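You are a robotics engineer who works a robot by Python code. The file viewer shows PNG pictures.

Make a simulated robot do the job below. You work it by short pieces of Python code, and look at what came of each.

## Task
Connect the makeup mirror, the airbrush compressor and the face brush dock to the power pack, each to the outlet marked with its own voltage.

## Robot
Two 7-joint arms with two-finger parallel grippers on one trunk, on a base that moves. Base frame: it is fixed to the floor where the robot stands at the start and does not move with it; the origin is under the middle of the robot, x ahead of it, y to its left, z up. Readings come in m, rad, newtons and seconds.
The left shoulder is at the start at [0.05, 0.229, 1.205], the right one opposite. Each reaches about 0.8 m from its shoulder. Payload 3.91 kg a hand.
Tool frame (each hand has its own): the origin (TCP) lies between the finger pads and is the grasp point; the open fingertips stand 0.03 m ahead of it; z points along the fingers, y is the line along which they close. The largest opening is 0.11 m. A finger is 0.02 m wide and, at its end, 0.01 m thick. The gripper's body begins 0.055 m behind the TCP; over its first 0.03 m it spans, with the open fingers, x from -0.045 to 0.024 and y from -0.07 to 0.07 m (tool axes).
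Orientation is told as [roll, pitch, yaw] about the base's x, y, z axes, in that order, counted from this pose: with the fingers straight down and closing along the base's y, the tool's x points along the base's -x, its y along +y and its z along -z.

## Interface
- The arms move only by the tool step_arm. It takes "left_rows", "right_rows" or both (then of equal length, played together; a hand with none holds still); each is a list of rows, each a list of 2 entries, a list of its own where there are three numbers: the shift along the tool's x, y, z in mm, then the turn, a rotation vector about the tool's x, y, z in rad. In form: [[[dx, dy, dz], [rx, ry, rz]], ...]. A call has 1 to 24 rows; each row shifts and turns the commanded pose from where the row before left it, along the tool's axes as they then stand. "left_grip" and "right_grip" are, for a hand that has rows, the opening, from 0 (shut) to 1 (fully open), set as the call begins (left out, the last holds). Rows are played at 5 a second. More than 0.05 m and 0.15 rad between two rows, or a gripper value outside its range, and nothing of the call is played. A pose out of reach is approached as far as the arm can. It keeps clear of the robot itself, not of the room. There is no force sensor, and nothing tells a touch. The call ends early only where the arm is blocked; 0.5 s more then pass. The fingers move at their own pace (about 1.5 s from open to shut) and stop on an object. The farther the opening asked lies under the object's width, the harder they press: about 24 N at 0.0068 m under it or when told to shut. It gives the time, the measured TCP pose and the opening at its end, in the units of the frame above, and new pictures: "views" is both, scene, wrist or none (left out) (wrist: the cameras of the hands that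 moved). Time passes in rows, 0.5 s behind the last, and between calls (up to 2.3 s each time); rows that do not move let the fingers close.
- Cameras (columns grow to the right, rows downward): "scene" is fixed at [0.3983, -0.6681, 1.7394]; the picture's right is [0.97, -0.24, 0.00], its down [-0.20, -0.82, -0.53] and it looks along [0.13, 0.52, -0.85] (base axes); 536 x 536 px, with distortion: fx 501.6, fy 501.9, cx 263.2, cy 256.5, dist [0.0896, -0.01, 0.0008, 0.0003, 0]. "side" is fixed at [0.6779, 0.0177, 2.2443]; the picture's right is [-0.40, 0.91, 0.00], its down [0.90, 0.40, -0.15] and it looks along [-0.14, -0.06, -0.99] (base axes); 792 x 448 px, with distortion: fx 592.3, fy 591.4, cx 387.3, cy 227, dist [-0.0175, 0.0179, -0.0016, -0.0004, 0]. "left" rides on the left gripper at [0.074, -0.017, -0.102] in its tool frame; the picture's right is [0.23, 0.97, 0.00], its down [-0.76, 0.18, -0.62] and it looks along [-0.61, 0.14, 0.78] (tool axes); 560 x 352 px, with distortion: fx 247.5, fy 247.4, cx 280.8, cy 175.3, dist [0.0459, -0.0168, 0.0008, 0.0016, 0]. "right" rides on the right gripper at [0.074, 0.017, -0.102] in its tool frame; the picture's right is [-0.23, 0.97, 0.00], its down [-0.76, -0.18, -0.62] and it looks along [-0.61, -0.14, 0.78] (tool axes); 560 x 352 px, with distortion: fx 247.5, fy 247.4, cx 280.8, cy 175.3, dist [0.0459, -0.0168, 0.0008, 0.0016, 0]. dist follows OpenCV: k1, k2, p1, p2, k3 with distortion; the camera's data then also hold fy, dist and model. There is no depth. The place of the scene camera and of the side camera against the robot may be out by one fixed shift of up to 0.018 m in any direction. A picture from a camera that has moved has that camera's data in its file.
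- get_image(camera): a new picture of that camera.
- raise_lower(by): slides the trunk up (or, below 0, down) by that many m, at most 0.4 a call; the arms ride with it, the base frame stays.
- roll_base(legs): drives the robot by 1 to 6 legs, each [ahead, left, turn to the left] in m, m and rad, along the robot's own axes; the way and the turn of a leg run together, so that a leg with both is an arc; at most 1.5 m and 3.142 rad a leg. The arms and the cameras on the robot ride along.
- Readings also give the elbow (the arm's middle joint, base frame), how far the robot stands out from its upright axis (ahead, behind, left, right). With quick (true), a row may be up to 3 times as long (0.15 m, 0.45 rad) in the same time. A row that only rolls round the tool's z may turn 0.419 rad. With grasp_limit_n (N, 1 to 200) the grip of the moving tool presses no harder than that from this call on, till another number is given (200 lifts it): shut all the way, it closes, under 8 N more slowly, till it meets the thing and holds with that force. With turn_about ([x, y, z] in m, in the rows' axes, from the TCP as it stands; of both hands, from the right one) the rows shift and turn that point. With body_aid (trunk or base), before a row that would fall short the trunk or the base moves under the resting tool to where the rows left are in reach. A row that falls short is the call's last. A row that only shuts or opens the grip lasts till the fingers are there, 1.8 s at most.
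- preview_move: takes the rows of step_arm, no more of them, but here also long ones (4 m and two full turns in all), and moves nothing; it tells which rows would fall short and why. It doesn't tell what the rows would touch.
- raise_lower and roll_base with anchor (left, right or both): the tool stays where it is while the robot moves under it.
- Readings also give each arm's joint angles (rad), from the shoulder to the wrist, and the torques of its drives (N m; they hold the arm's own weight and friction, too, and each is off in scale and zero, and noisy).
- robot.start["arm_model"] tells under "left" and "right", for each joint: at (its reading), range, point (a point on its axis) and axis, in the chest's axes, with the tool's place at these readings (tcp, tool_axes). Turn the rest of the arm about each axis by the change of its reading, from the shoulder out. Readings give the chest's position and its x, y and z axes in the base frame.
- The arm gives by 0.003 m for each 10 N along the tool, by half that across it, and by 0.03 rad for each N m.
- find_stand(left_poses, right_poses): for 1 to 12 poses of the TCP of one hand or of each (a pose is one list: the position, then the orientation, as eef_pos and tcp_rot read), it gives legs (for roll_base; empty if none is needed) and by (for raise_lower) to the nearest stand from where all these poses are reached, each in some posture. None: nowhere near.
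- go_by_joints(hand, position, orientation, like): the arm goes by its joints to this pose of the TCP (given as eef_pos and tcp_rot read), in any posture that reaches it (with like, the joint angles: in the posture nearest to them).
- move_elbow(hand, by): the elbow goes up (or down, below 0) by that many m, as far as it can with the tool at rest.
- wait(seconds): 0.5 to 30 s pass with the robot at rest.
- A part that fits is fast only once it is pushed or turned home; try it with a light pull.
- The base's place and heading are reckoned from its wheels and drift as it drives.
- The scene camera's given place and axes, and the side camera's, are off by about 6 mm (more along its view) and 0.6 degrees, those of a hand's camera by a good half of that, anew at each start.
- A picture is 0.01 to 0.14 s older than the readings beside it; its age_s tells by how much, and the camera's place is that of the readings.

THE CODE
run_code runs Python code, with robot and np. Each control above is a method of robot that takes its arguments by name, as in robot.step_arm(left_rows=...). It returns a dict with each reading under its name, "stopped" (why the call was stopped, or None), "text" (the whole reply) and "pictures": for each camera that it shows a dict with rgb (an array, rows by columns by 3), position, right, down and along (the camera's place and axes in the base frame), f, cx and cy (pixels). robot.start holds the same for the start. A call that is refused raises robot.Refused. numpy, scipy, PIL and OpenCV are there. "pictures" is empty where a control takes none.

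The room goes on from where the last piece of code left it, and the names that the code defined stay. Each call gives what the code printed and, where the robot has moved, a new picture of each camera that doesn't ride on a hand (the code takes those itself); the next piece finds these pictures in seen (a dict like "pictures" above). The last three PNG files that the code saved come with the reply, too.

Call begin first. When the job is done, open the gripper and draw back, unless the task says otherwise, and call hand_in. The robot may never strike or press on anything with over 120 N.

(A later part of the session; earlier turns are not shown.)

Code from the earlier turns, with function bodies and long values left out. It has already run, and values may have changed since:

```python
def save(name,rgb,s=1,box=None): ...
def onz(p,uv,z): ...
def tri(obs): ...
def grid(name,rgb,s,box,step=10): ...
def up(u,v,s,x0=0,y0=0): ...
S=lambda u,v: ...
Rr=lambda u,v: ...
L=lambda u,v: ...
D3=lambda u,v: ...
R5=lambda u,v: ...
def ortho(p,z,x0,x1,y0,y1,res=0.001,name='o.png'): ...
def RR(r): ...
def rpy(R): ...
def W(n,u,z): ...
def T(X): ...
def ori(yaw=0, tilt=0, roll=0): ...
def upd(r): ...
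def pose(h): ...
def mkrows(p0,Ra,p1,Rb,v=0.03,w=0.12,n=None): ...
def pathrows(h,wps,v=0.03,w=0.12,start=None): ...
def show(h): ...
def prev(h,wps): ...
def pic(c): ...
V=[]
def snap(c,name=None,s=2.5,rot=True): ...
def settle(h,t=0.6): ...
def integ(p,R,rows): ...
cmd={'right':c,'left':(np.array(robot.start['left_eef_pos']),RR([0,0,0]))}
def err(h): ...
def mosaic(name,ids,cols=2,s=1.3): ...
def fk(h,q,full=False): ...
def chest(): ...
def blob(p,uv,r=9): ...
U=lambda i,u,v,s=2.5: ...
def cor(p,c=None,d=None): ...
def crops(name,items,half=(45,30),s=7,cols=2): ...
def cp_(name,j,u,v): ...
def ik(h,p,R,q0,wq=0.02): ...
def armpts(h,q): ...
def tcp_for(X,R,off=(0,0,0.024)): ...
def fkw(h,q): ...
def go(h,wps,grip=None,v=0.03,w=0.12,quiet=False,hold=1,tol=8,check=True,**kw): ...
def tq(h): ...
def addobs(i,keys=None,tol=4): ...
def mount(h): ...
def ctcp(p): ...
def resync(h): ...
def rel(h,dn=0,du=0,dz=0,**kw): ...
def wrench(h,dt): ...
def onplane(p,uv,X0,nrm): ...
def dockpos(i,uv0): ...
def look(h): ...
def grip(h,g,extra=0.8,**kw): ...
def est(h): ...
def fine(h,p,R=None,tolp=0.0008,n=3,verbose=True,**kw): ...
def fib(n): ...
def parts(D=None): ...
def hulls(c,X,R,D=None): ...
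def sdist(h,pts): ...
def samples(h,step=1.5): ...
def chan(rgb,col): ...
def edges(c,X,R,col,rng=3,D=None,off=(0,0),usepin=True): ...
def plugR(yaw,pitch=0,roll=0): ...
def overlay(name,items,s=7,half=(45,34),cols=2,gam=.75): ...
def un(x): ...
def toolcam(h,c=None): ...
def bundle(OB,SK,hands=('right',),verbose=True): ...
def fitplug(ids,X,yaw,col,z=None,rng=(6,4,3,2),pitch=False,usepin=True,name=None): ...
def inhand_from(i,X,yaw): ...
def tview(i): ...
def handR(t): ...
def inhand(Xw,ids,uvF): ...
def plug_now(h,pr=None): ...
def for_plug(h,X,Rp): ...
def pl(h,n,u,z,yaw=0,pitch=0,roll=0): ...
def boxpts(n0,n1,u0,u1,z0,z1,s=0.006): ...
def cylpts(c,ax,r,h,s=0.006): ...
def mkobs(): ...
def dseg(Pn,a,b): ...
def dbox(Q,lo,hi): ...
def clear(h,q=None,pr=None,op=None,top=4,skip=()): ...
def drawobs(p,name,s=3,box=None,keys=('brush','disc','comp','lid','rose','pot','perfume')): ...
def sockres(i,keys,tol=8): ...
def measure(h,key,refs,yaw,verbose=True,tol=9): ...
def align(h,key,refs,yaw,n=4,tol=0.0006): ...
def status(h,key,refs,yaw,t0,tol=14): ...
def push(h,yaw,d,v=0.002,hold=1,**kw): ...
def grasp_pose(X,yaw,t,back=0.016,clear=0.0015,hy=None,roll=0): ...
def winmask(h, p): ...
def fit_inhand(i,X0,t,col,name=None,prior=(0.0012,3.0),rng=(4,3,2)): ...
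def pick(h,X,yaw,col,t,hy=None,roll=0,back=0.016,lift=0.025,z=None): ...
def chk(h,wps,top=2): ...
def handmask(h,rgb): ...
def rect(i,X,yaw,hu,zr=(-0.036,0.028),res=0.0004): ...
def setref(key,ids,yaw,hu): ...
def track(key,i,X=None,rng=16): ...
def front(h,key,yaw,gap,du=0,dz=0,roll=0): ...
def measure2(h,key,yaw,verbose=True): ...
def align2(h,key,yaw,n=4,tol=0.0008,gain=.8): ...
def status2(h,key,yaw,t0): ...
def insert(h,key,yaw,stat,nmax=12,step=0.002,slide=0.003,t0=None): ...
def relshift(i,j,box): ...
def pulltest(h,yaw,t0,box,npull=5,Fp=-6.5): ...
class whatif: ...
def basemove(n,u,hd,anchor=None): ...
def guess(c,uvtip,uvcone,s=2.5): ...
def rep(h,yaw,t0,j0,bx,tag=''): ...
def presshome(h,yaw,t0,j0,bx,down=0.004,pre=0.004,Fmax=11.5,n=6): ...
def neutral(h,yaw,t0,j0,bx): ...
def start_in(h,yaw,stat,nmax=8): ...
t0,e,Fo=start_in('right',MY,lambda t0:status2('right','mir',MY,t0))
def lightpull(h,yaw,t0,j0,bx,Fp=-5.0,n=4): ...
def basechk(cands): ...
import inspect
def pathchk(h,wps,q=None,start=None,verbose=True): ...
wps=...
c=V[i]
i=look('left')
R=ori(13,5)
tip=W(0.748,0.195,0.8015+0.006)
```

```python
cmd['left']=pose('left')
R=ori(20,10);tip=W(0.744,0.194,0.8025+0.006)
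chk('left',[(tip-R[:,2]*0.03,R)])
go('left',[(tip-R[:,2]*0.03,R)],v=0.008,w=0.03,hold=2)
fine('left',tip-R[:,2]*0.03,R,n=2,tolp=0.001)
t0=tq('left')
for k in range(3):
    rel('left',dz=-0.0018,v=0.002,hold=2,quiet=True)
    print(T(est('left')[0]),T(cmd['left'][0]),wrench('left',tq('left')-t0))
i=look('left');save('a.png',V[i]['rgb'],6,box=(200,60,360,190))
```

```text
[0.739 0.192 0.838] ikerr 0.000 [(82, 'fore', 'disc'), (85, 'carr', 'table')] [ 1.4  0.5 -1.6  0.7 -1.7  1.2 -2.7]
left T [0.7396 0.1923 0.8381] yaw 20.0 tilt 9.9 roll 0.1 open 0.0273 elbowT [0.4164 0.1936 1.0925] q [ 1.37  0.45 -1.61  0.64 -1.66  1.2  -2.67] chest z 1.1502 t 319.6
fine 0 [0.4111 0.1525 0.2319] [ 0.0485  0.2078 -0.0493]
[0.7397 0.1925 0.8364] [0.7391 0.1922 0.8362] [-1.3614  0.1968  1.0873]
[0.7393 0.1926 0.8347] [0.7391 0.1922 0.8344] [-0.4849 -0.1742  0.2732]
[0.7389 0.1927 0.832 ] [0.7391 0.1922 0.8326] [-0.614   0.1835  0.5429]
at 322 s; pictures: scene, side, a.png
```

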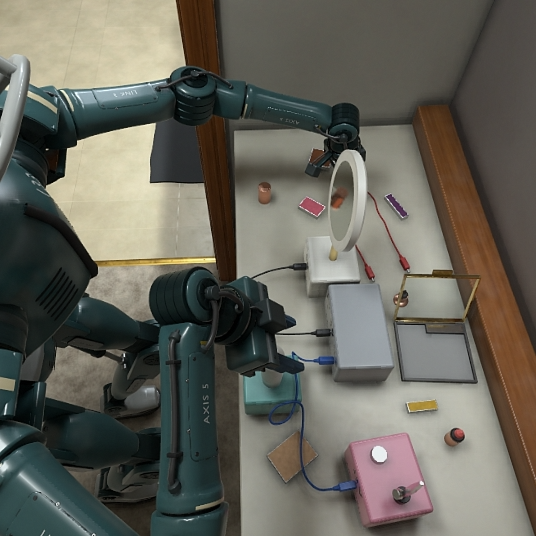

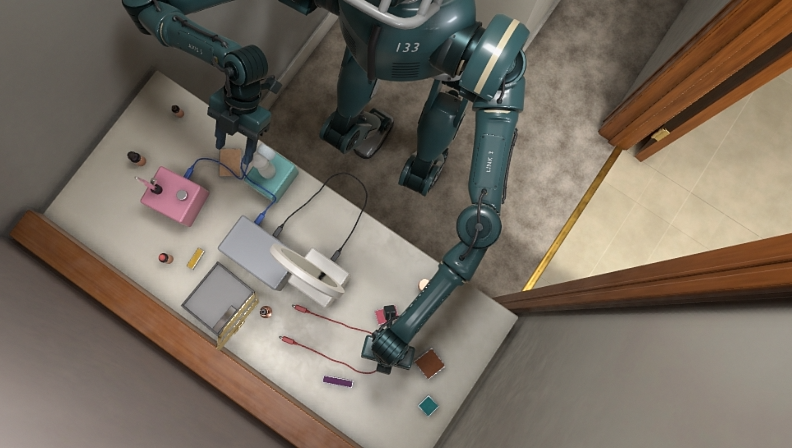

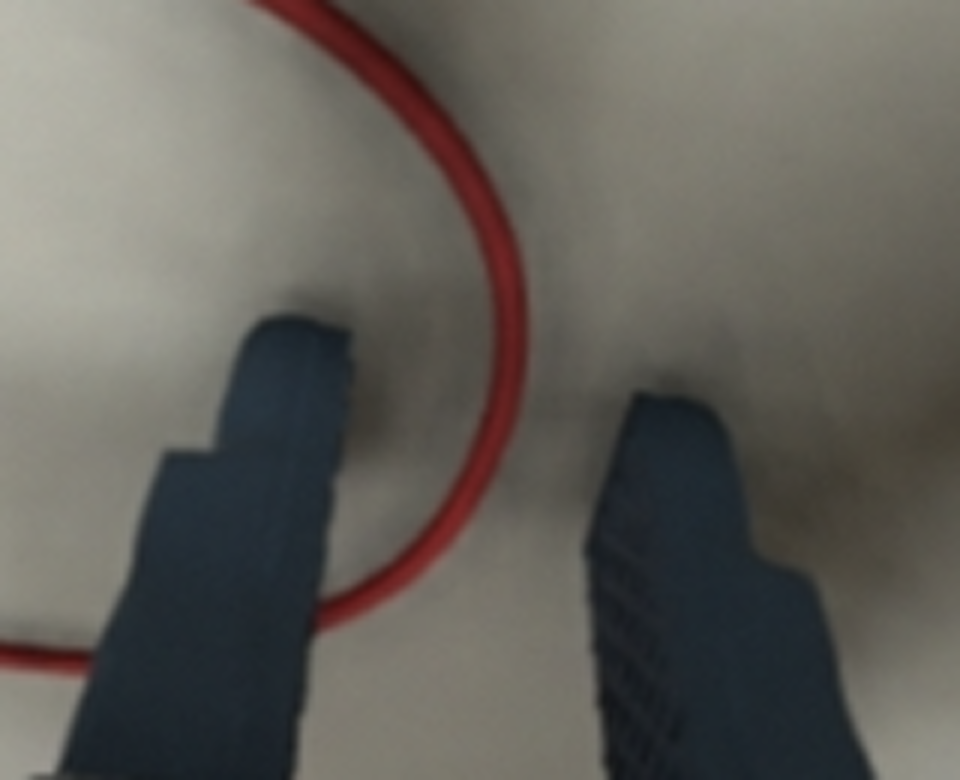

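```python
for k in range(4):
    rel('left',dz=-0.0009,v=0.002,hold=2,quiet=True)
    F=wrench('left',tq('left')-t0);e=T(est('left')[0]-cmd['left'][0])*1000
    print(T(est('left')[0]),e,F)
    if np.linalg.norm(F)>2.2: break
grip('left',0.0,extra=1.5)
i=look('left');save('a.png',V[i]['rgb'],6,box=(200,60,360,190))
rel('left',dz=0.03,v=0.008,hold=2)
i=look('left');save('b.png',V[i]['rgb'],2.5)
```

```text
[0.7389 0.1941 0.831 ] [-0.2476  1.8665 -0.7297] [-0.2641 -0.0064 -0.1076]
[0.7389 0.1941 0.8305] [-0.1865  1.8841 -0.3113] [-1.7962 -0.2059  0.0005]
[0.7389 0.1942 0.8305] [-0.1939  1.9579  0.5825] [-0.3291 -0.0939 -2.2276]
grip 0.0 t 324.7 0.0024 -> 0.0024
left T [0.7405 0.1922 0.8591] yaw 19.9 tilt 9.8 roll 0.2 open 0.0024 elbowT [0.4159 0.1989 1.1021] q [ 1.4   0.47 -1.61  0.68 -1.66  1.24 -2.65] chest z 1.1502 t 327.5
at 328 s; pictures: scene, side, a.png, b.png
```

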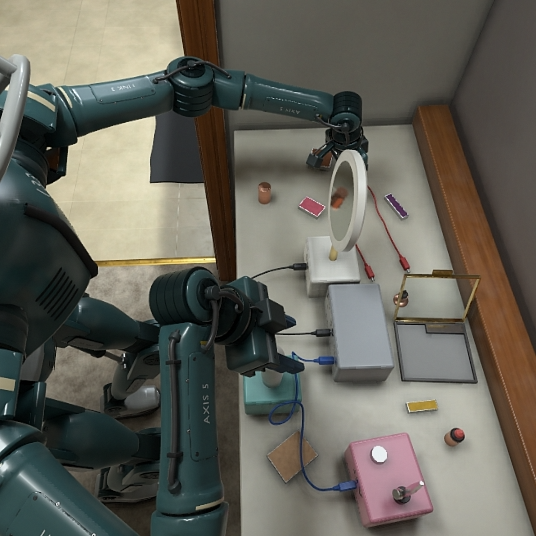

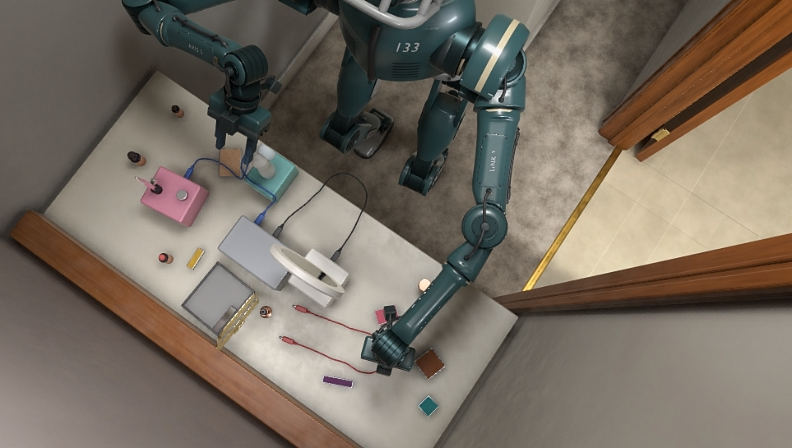

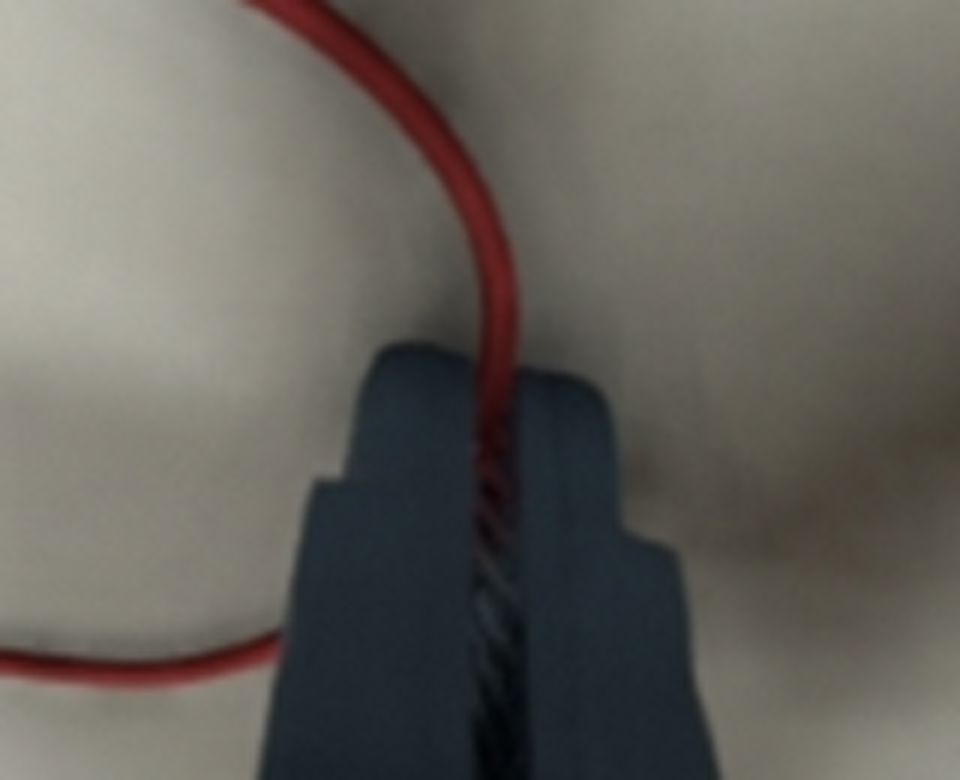

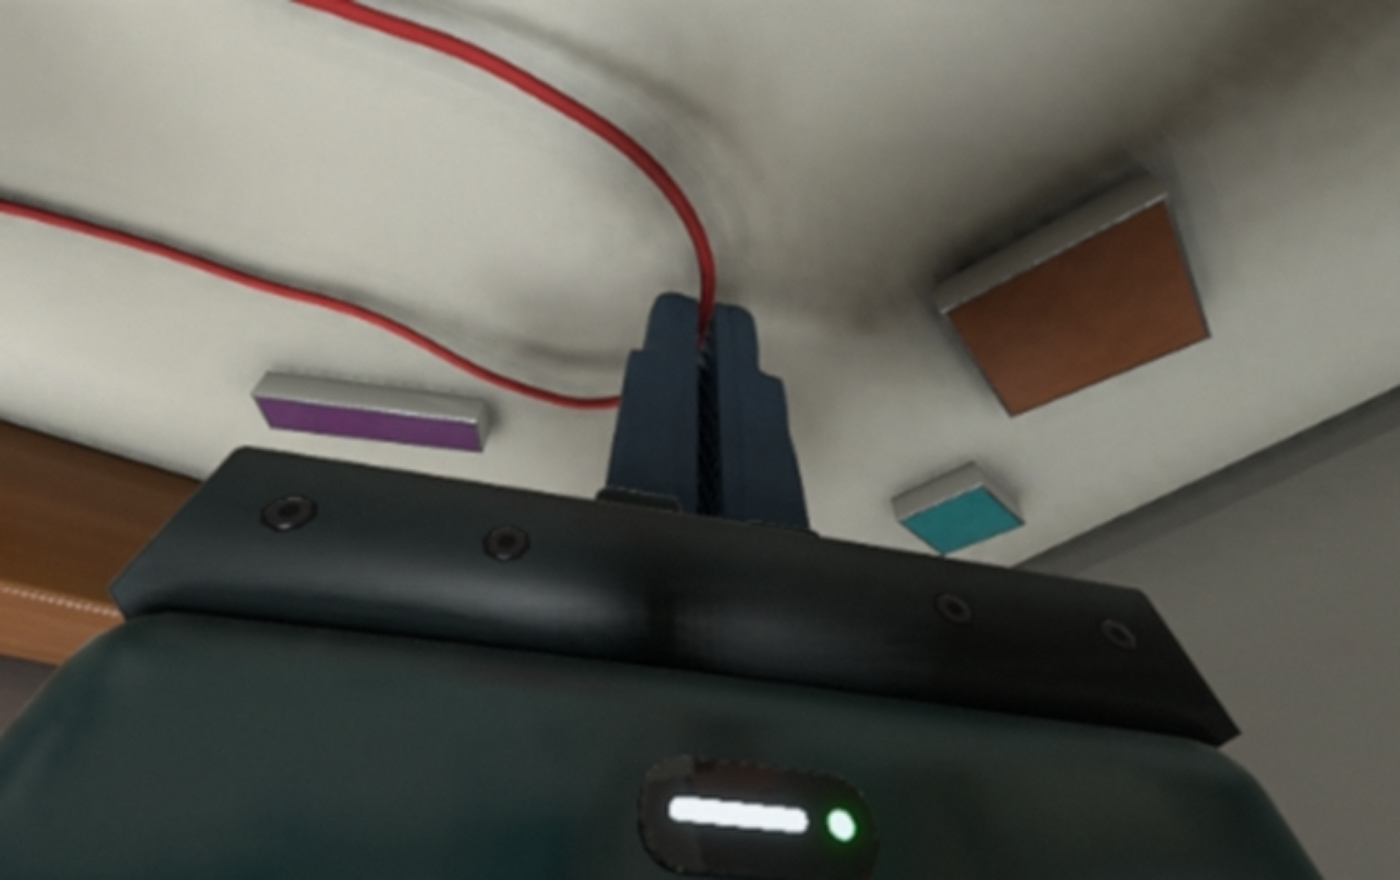

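```python
wps=[(W(0.745,0.192,0.95),ori(20,10)),(W(0.745,0.19,1.06),ori(20,12))]
chk('left',wps)
go('left',wps,v=0.01,w=0.05,hold=2);print(clear('left',top=2))
i=look('left');save('a.png',V[i]['rgb'],2.5)
```

```text
[0.745 0.192 0.95 ] ikerr 0.000 [(68, 'cam', 'disc'), (74, 'cam', 'disc')] [ 1.6  0.5 -1.6  0.7 -1.6  1.4 -2.6]
[0.745 0.19  1.06 ] ikerr 0.000 [(65, 'cam', 'disc'), (70, 'cam', 'disc')] [ 1.7  0.5 -1.6  0.7 -1.6  1.6 -2.6]
left T [0.7458 0.1896 1.0598] yaw 19.7 tilt 12.0 roll 0.1 open 0.0024 elbowT [0.4139 0.1993 1.1972] q [ 1.73  0.48 -1.56  0.72 -1.64  1.55 -2.65] chest z 1.1502 t 332.4
[(81, 'cam', 'disc'), (91, 'body', 'disc')]
at 333 s; pictures: scene, side, a.png
```

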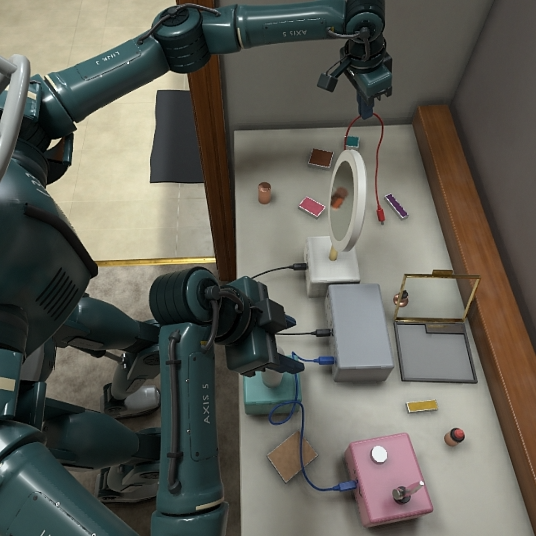

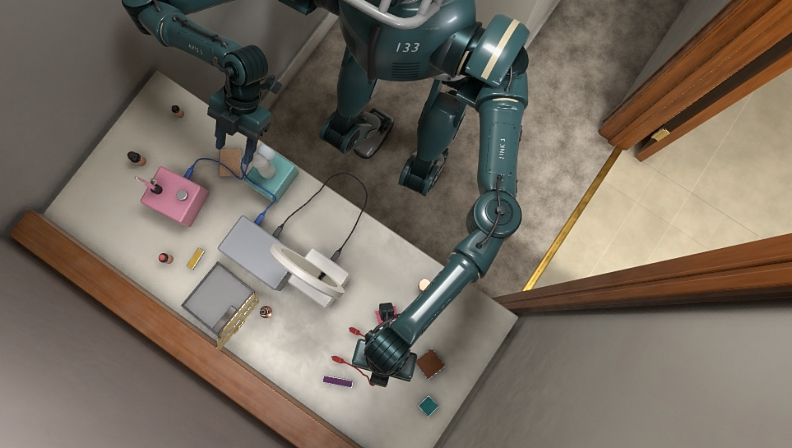

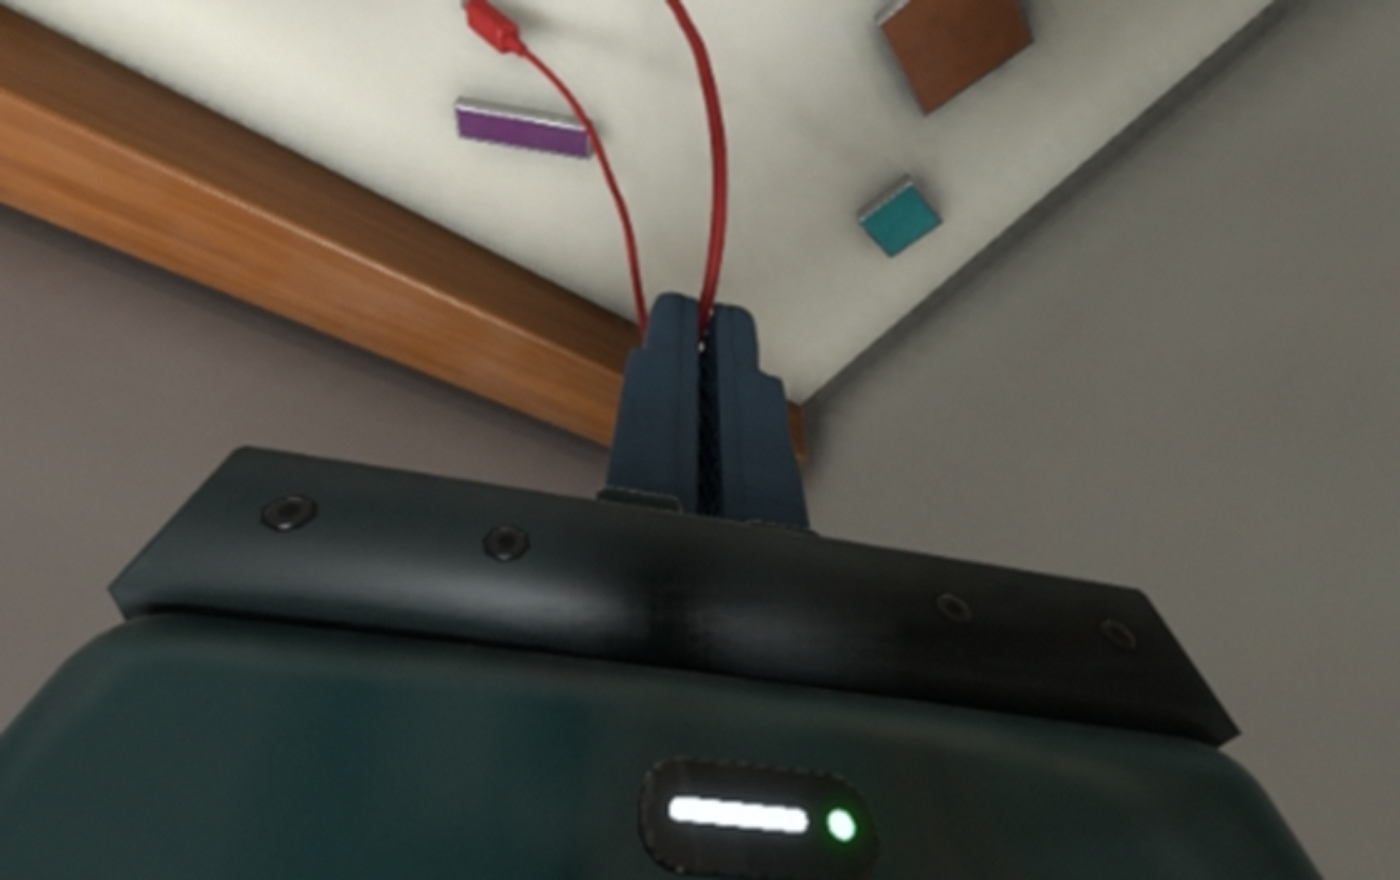

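```python
wps=[(W(0.745,0.175,1.135),ori(15,15))]
chk('left',wps)
go('left',wps,v=0.008,w=0.05,hold=3);print(clear('left',top=2))
upd(robot.wait(seconds=1.5))
a=pic('scene');b=pic('side');save('a.png',a['rgb'],4,box=(240,20,440,270));save('b.png',b['rgb'],4,box=(290,250,490,420))
i=look('left');save('c.png',V[i]['rgb'],2)
```

```text
[0.745 0.175 1.135] ikerr 0.000 [(93, 'body', 'disc'), (95, 'cam', 'disc')] [ 1.9  0.4 -1.5  0.7 -1.6  1.6 -2.7]
left T [0.7462 0.1743 1.135 ] yaw 15.1 tilt 14.9 roll 0.1 open 0.0024 elbowT [0.411  0.1876 1.23  ] q [ 1.85  0.43 -1.54  0.67 -1.64  1.63 -2.74] chest z 1.1502 t 335.2
[(104, 'body', 'disc'), (109, 'carr', 'disc')]
at 337 s; pictures: scene, side, a.png, b.png, c.png
```

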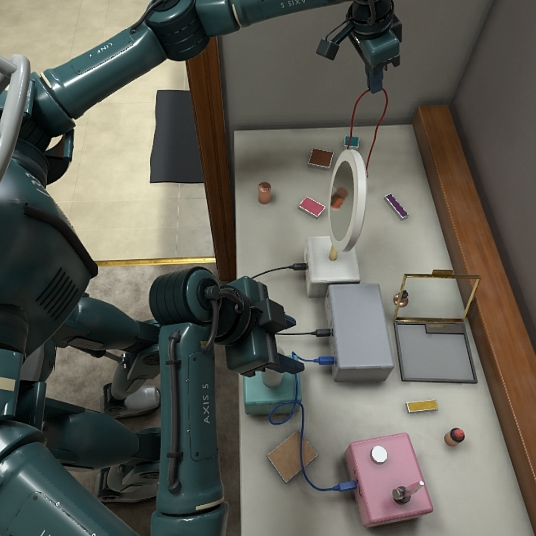

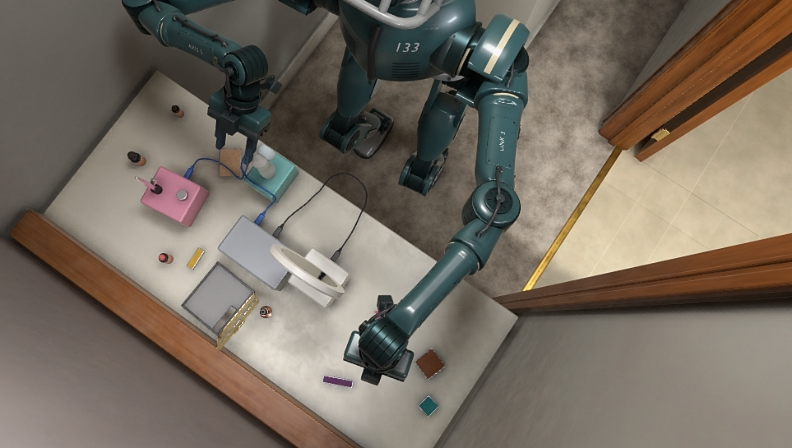

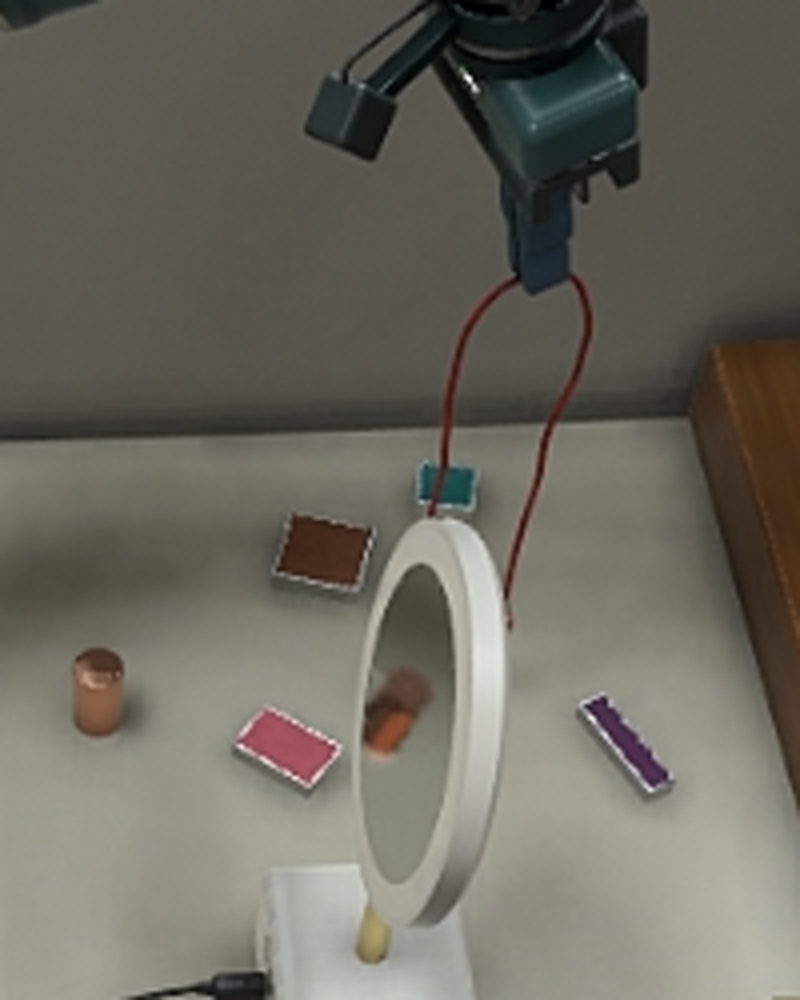

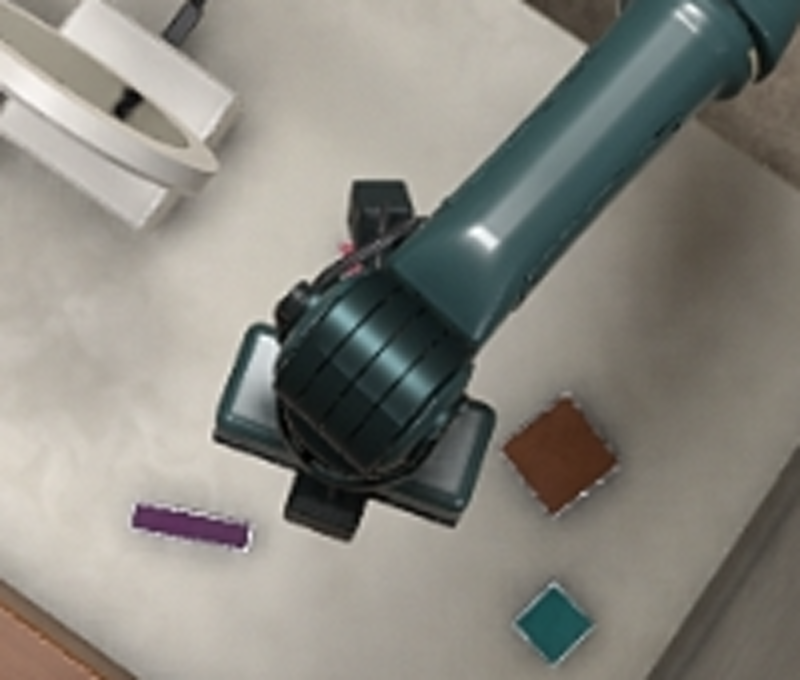

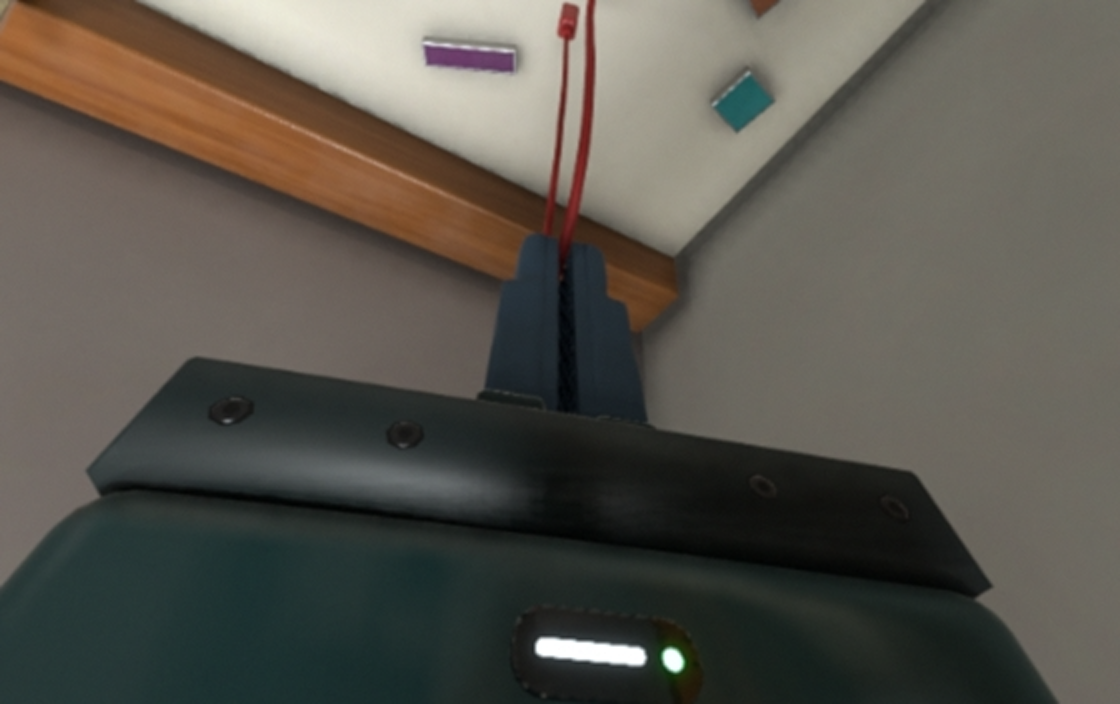

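```python
wps=[(W(0.66,0.165,1.14),ori(15,15)),(W(0.60,0.13,1.14),ori(15,15)),(W(0.565,0.105,1.135),ori(10,15))]
chk('left',wps)
for w_ in wps:
    go('left',[w_],v=0.008,w=0.05,hold=1);c=clear('left',top=2);print(c)
    if c[0][0]<22: print('halt');break
upd(robot.wait(seconds=1.5))
a=pic('scene');b=pic('side');save('a.png',a['rgb'],4,box=(190,50,390,300));save('b.png',b['rgb'],4,box=(290,190,490,360))
i=look('left');save('c.png',V[i]['rgb'],2)
```

```text
[0.66  0.165 1.14 ] ikerr 0.000 [(68, 'upper', 'lwall'), (81, 'fore', 'lwall')] [ 1.9  0.8 -1.5  1.3 -1.6  1.7 -2.4]
[0.6  0.13 1.14] ikerr 0.000 [(55, 'upper', 'lwall'), (59, 'upper', 'lwall')] [ 1.9  0.9 -1.5  1.6 -1.5  1.7 -2.2]
[0.565 0.105 1.135] ikerr 0.000 [(52, 'upper', 'lwall'), (53, 'upper', 'lwall')] [ 1.9  0.9 -1.5  1.8 -1.5  1.7 -2.2]
left T [0.6638 0.1648 1.1388] yaw 15.1 tilt 14.9 roll 0.1 open 0.0024 elbowT [0.355  0.2694 1.2285] q [ 1.9   0.75 -1.55  1.29 -1.58  1.68 -2.43] chest z 1.1501 t 339.6
[(70, 'upper', 'lwall'), (83, 'fore', 'lwall')]
left T [0.6027 0.1291 1.1385] yaw 15.1 tilt 14.9 roll 0.1 open 0.0024 elbowT [0.3301 0.2898 1.2287] q [ 1.92  0.86 -1.51  1.62 -1.53  1.73 -2.21] chest z 1.1501 t 342.4
[(56, 'upper', 'lwall'), (69, 'fore', 'lwall')]
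left T [0.567  0.1039 1.1368] yaw 9.7 tilt 14.8 roll 0.3 open 0.0024 elbowT [0.3176 0.3006 1.2247] q [ 1.93  0.9  -1.48  1.79 -1.49  1.74 -2.16] chest z 1.1501 t 344.8
[(53, 'upper', 'lwall'), (66, 'fore', 'lwall')]
at 347 s; pictures: scene, side, a.png, b.png, c.png
```

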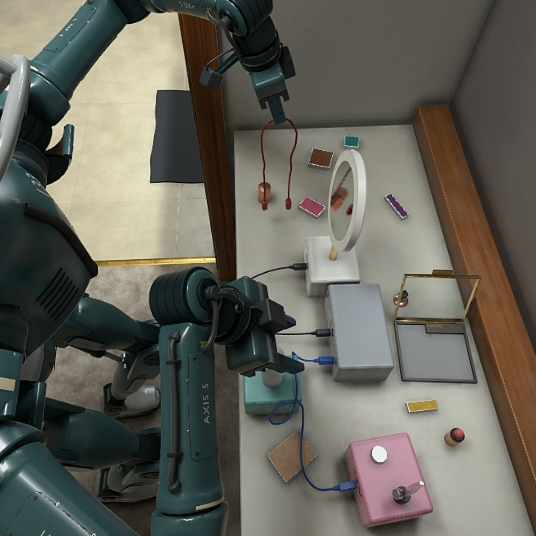

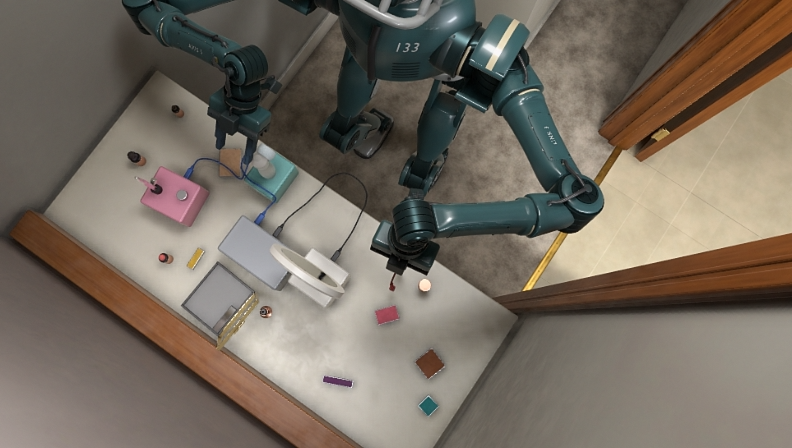

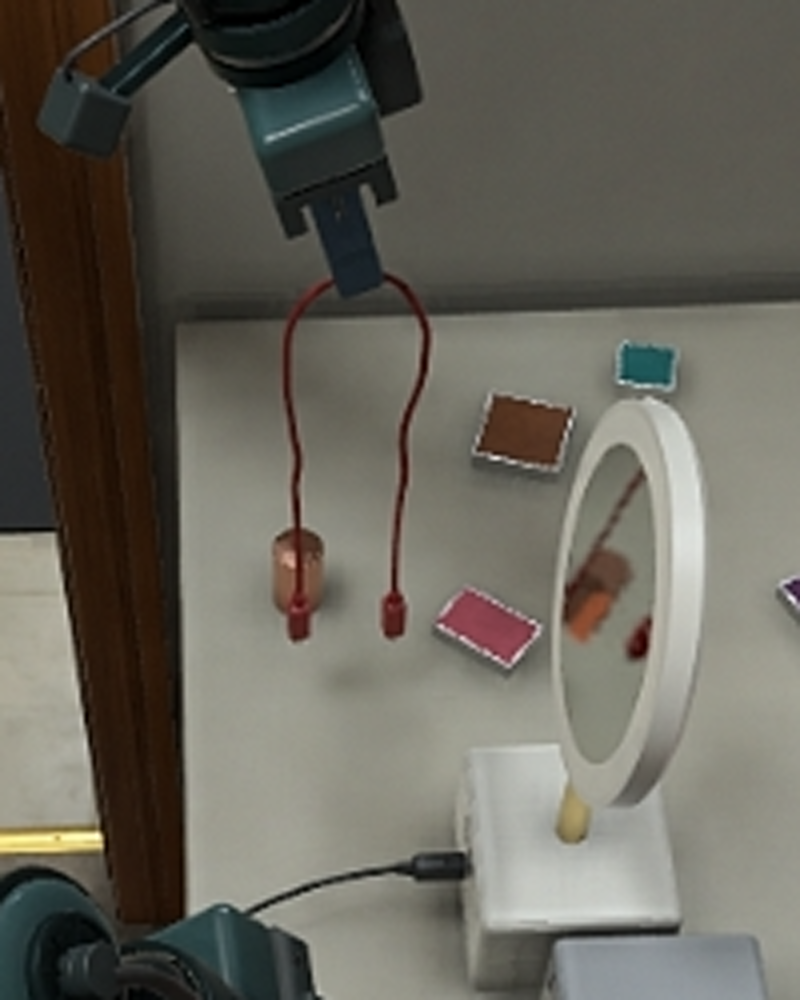

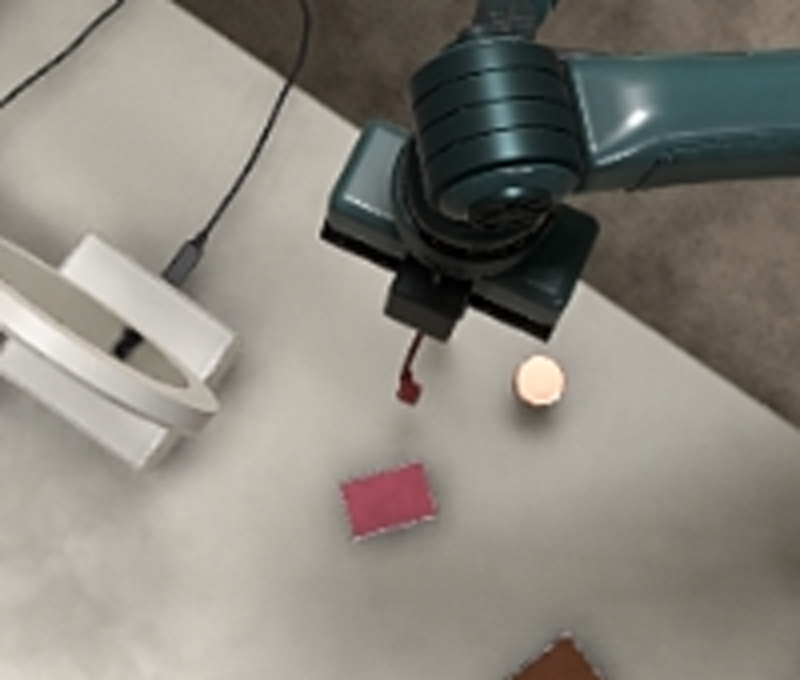

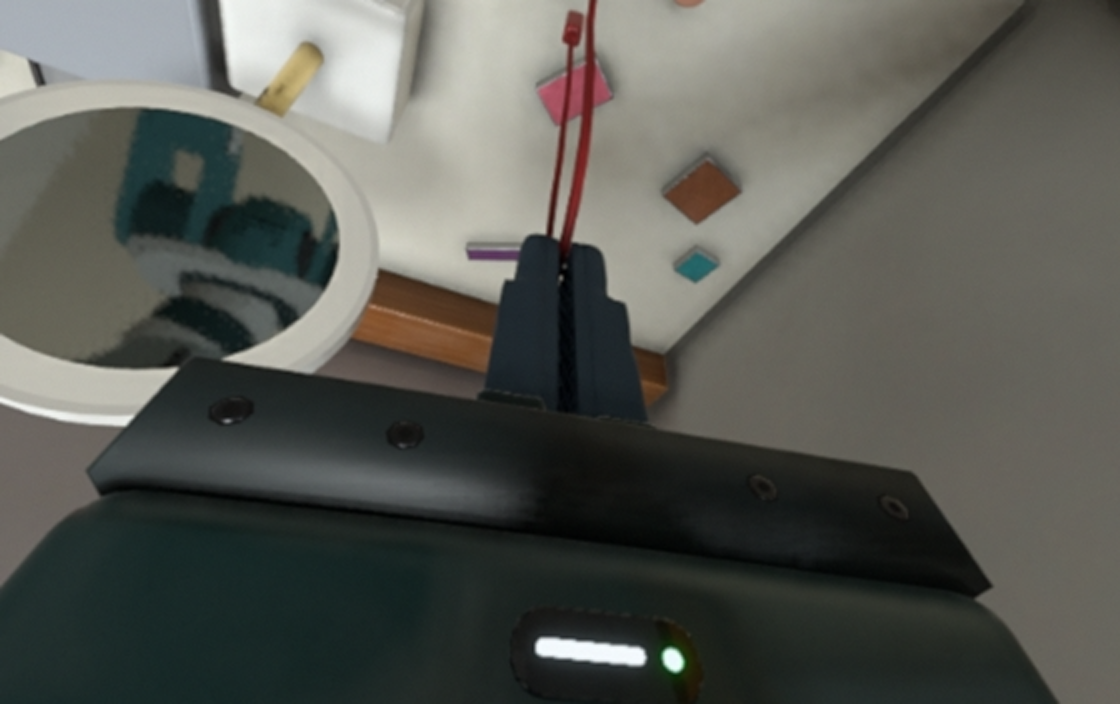

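```python
Rl=ori(-25,12);ftip=lambda n,u,z:(W(n,u,z)-Rl[:,2]*0.03,Rl)
c0=np.array([0.582,0.115]);dl=np.array([np.cos(np.radians(62)),np.sin(np.radians(62))])
arc=[ftip(*(c0-dl*r*np.sin(np.radians(a))),0.801+r*np.cos(np.radians(a))) for a,r in[(0,0.305),(3,0.28),(15,0.272),(30,0.268),(45,0.265),(60,0.265),(74,0.265),(84,0.265)]]
chk('left',arc)
go('left',arc[:1],v=0.008,w=0.04,hold=3);print(clear('left',top=2))
upd(robot.wait(seconds=1.5))
a=pic('scene');save('a.png',a['rgb'],4,box=(190,50,390,300))
b=pic('side');save('b.png',b['rgb'],4,box=(290,190,490,360))
```

```text
[0.576 0.118 1.135] ikerr 0.000 [(50, 'upper', 'lwall'), (51, 'upper', 'lwall')] [ 1.9  0.9 -1.4  1.7 -1.4  1.7 -2.9]
[0.569 0.105 1.11 ] ikerr 0.000 [(49, 'upper', 'lwall'), (62, 'fore', 'lwall')] [ 1.8  0.9 -1.4  1.8 -1.4  1.7 -2.8]
[0.543 0.055 1.093] ikerr 0.000 [(48, 'upper', 'lwall'), (49, 'upper', 'lwall')] [ 1.8  0.9 -1.5  1.9 -1.4  1.6 -2.6]
[ 0.513 -0.001  1.062] ikerr 0.000 [(51, 'upper', 'lwall'), (57, 'upper', 'lwall')] [ 1.8  0.8 -1.5  2.1 -1.5  1.6 -2.4]
[ 0.488 -0.048  1.018] ikerr 0.000 [(64, 'upper', 'lwall'), (76, 'upper', 'lwall')] [ 1.7  0.7 -1.5  2.2 -1.6  1.5 -2.2]
[ 0.469 -0.085  0.963] ikerr 0.000 [(89, 'upper', 'lwall'), (102, 'fore', 'lwall')] [ 1.6  0.6 -1.6  2.2 -1.7  1.4 -2. ]
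[ 0.457 -0.107  0.903] ikerr 0.000 [(113, 'body', 'brush'), (116, 'upper', 'lwall')] [ 1.5  0.5 -1.7  2.2 -1.9  1.4 -1.9]
[ 0.453 -0.115  0.858] ikerr 0.000 [(99, 'body', 'dock'), (103, 'carr', 'dock')] [ 1.4  0.5 -1.8  2.1 -2.1  1.3 -1.9]
left T [0.5782 0.118  1.1358] yaw -24.9 tilt 11.8 roll 0.1 open 0.0024 elbowT [0.3192 0.3048 1.2147] q [ 1.87  0.92 -1.44  1.66 -1.4   1.72 -2.88] chest z 1.1514 t 350.6
[(50, 'upper', 'lwall'), (63, 'fore', 'lwall')]
at 352 s; pictures: scene, side, a.png, b.png
```

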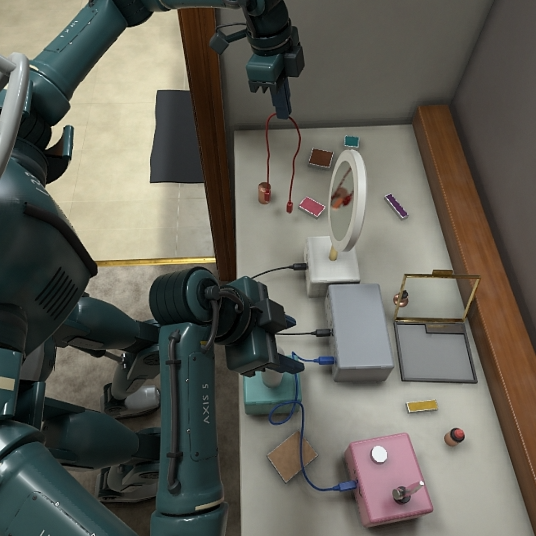

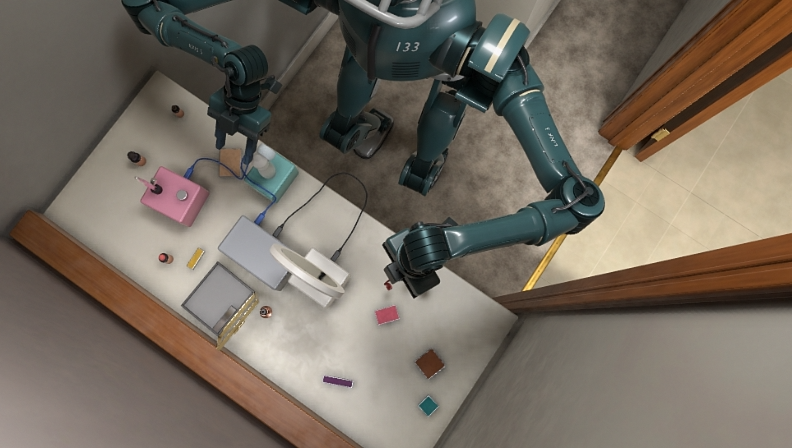

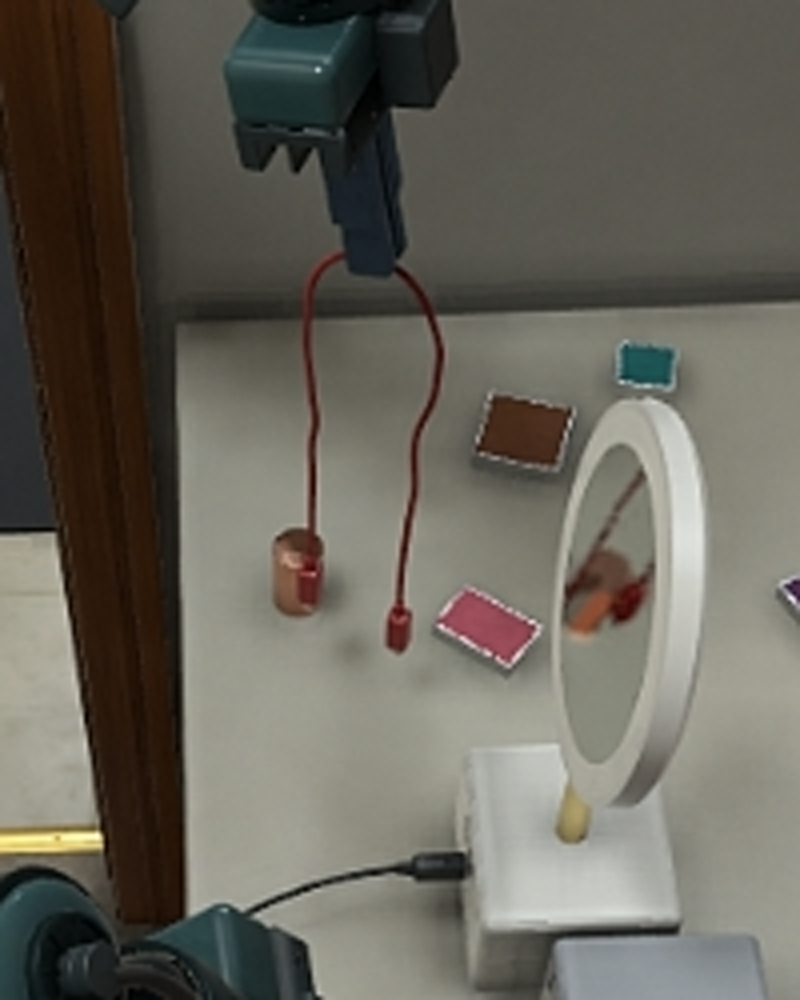

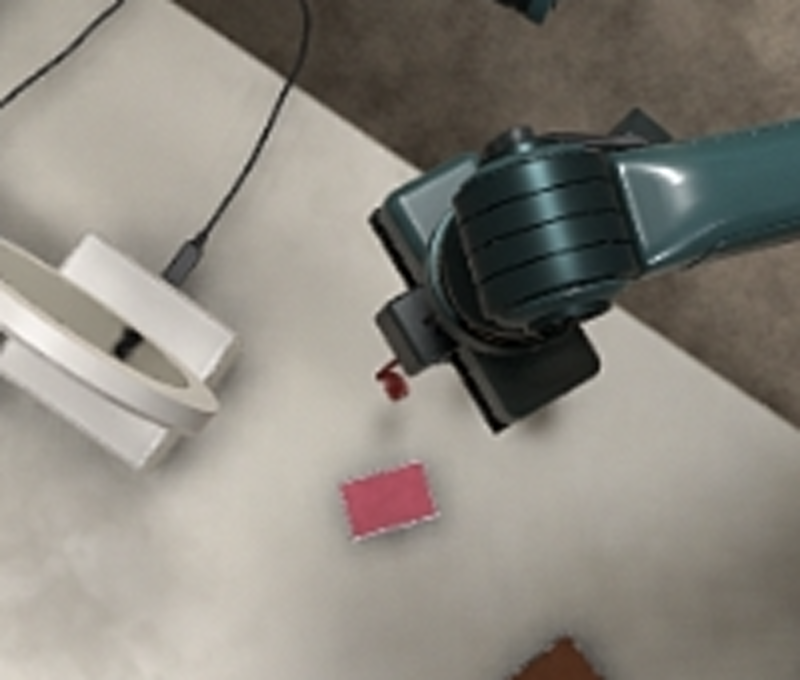

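```python
go('left',arc[1:4],v=0.008,w=0.04,hold=3);print(clear('left',top=2))
a=pic('scene');save('a.png',a['rgb'],4,box=(170,80,370,330))
b=pic('side');save('b.png',b['rgb'],4,box=(290,170,490,340))
```

```text
left T [ 0.5158 -0.0016  1.0619] yaw -24.9 tilt 11.8 roll 0.1 open 0.0024 elbowT [0.348 0.283 1.2  ] q [ 1.78  0.81 -1.48  2.06 -1.47  1.56 -2.41] chest z 1.1544 t 357.3
[(57, 'upper', 'lwall'), (70, 'fore', 'lwall')]
at 357 s; pictures: scene, side, a.png, b.png
```

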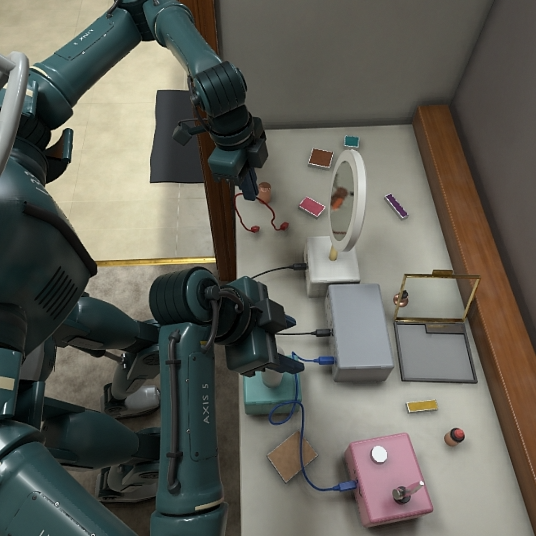

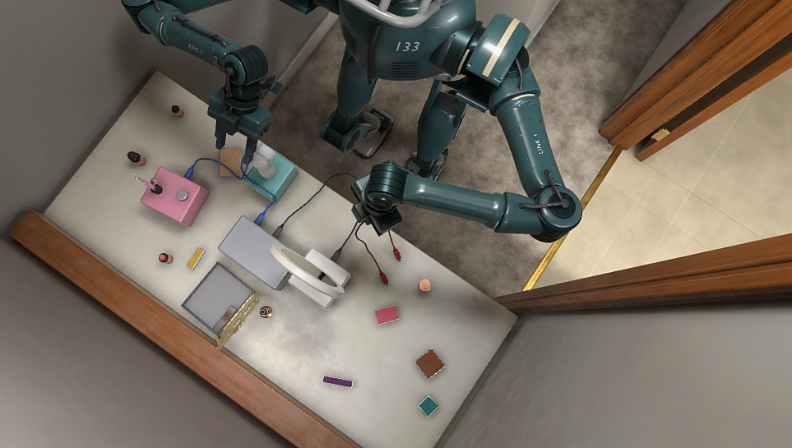

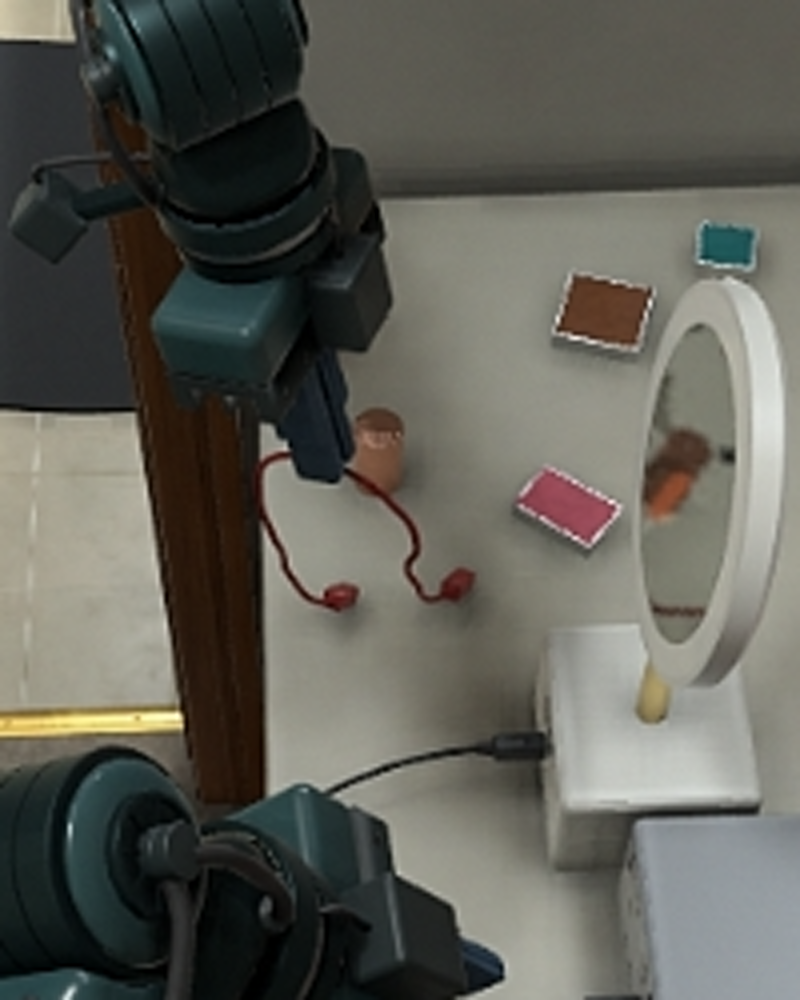

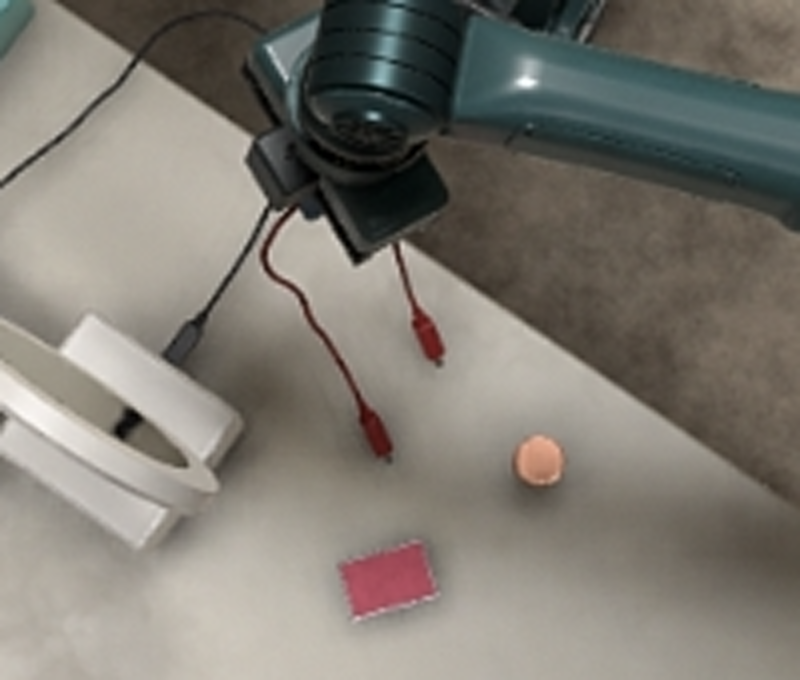

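```python
wps=[ftip(0.53,-0.04,0.975),ftip(0.525,-0.085,0.905)]
chk('left',wps)
go('left',wps,v=0.008,w=0.04,hold=3);print(clear('left',top=2))
a=pic('scene');save('a.png',a['rgb'],4,box=(170,140,370,390))
b=pic('side');save('b.png',b['rgb'],4,box=(270,160,470,330))
```

```text
[ 0.524 -0.037  1.004] ikerr 0.000 [(65, 'upper', 'lwall'), (77, 'upper', 'lwall')] [ 1.7  0.7 -1.6  2.  -1.6  1.5 -2.3]
[ 0.519 -0.082  0.934] ikerr 0.000 [(88, 'upper', 'lwall'), (91, 'motor', 'disc')] [ 1.5  0.6 -1.7  2.  -1.8  1.4 -2.2]
left T [ 0.52   -0.0829  0.932 ] yaw -24.9 tilt 11.8 roll 0.1 open 0.0024 elbowT [0.4047 0.2234 1.1481] q [ 1.55  0.56 -1.67  2.01 -1.8   1.36 -2.18] chest z 1.1545 t 362.0
[(91, 'motor', 'disc'), (95, 'fing', 'mirbase')]
at 362 s; pictures: scene, side, a.png, b.png
```

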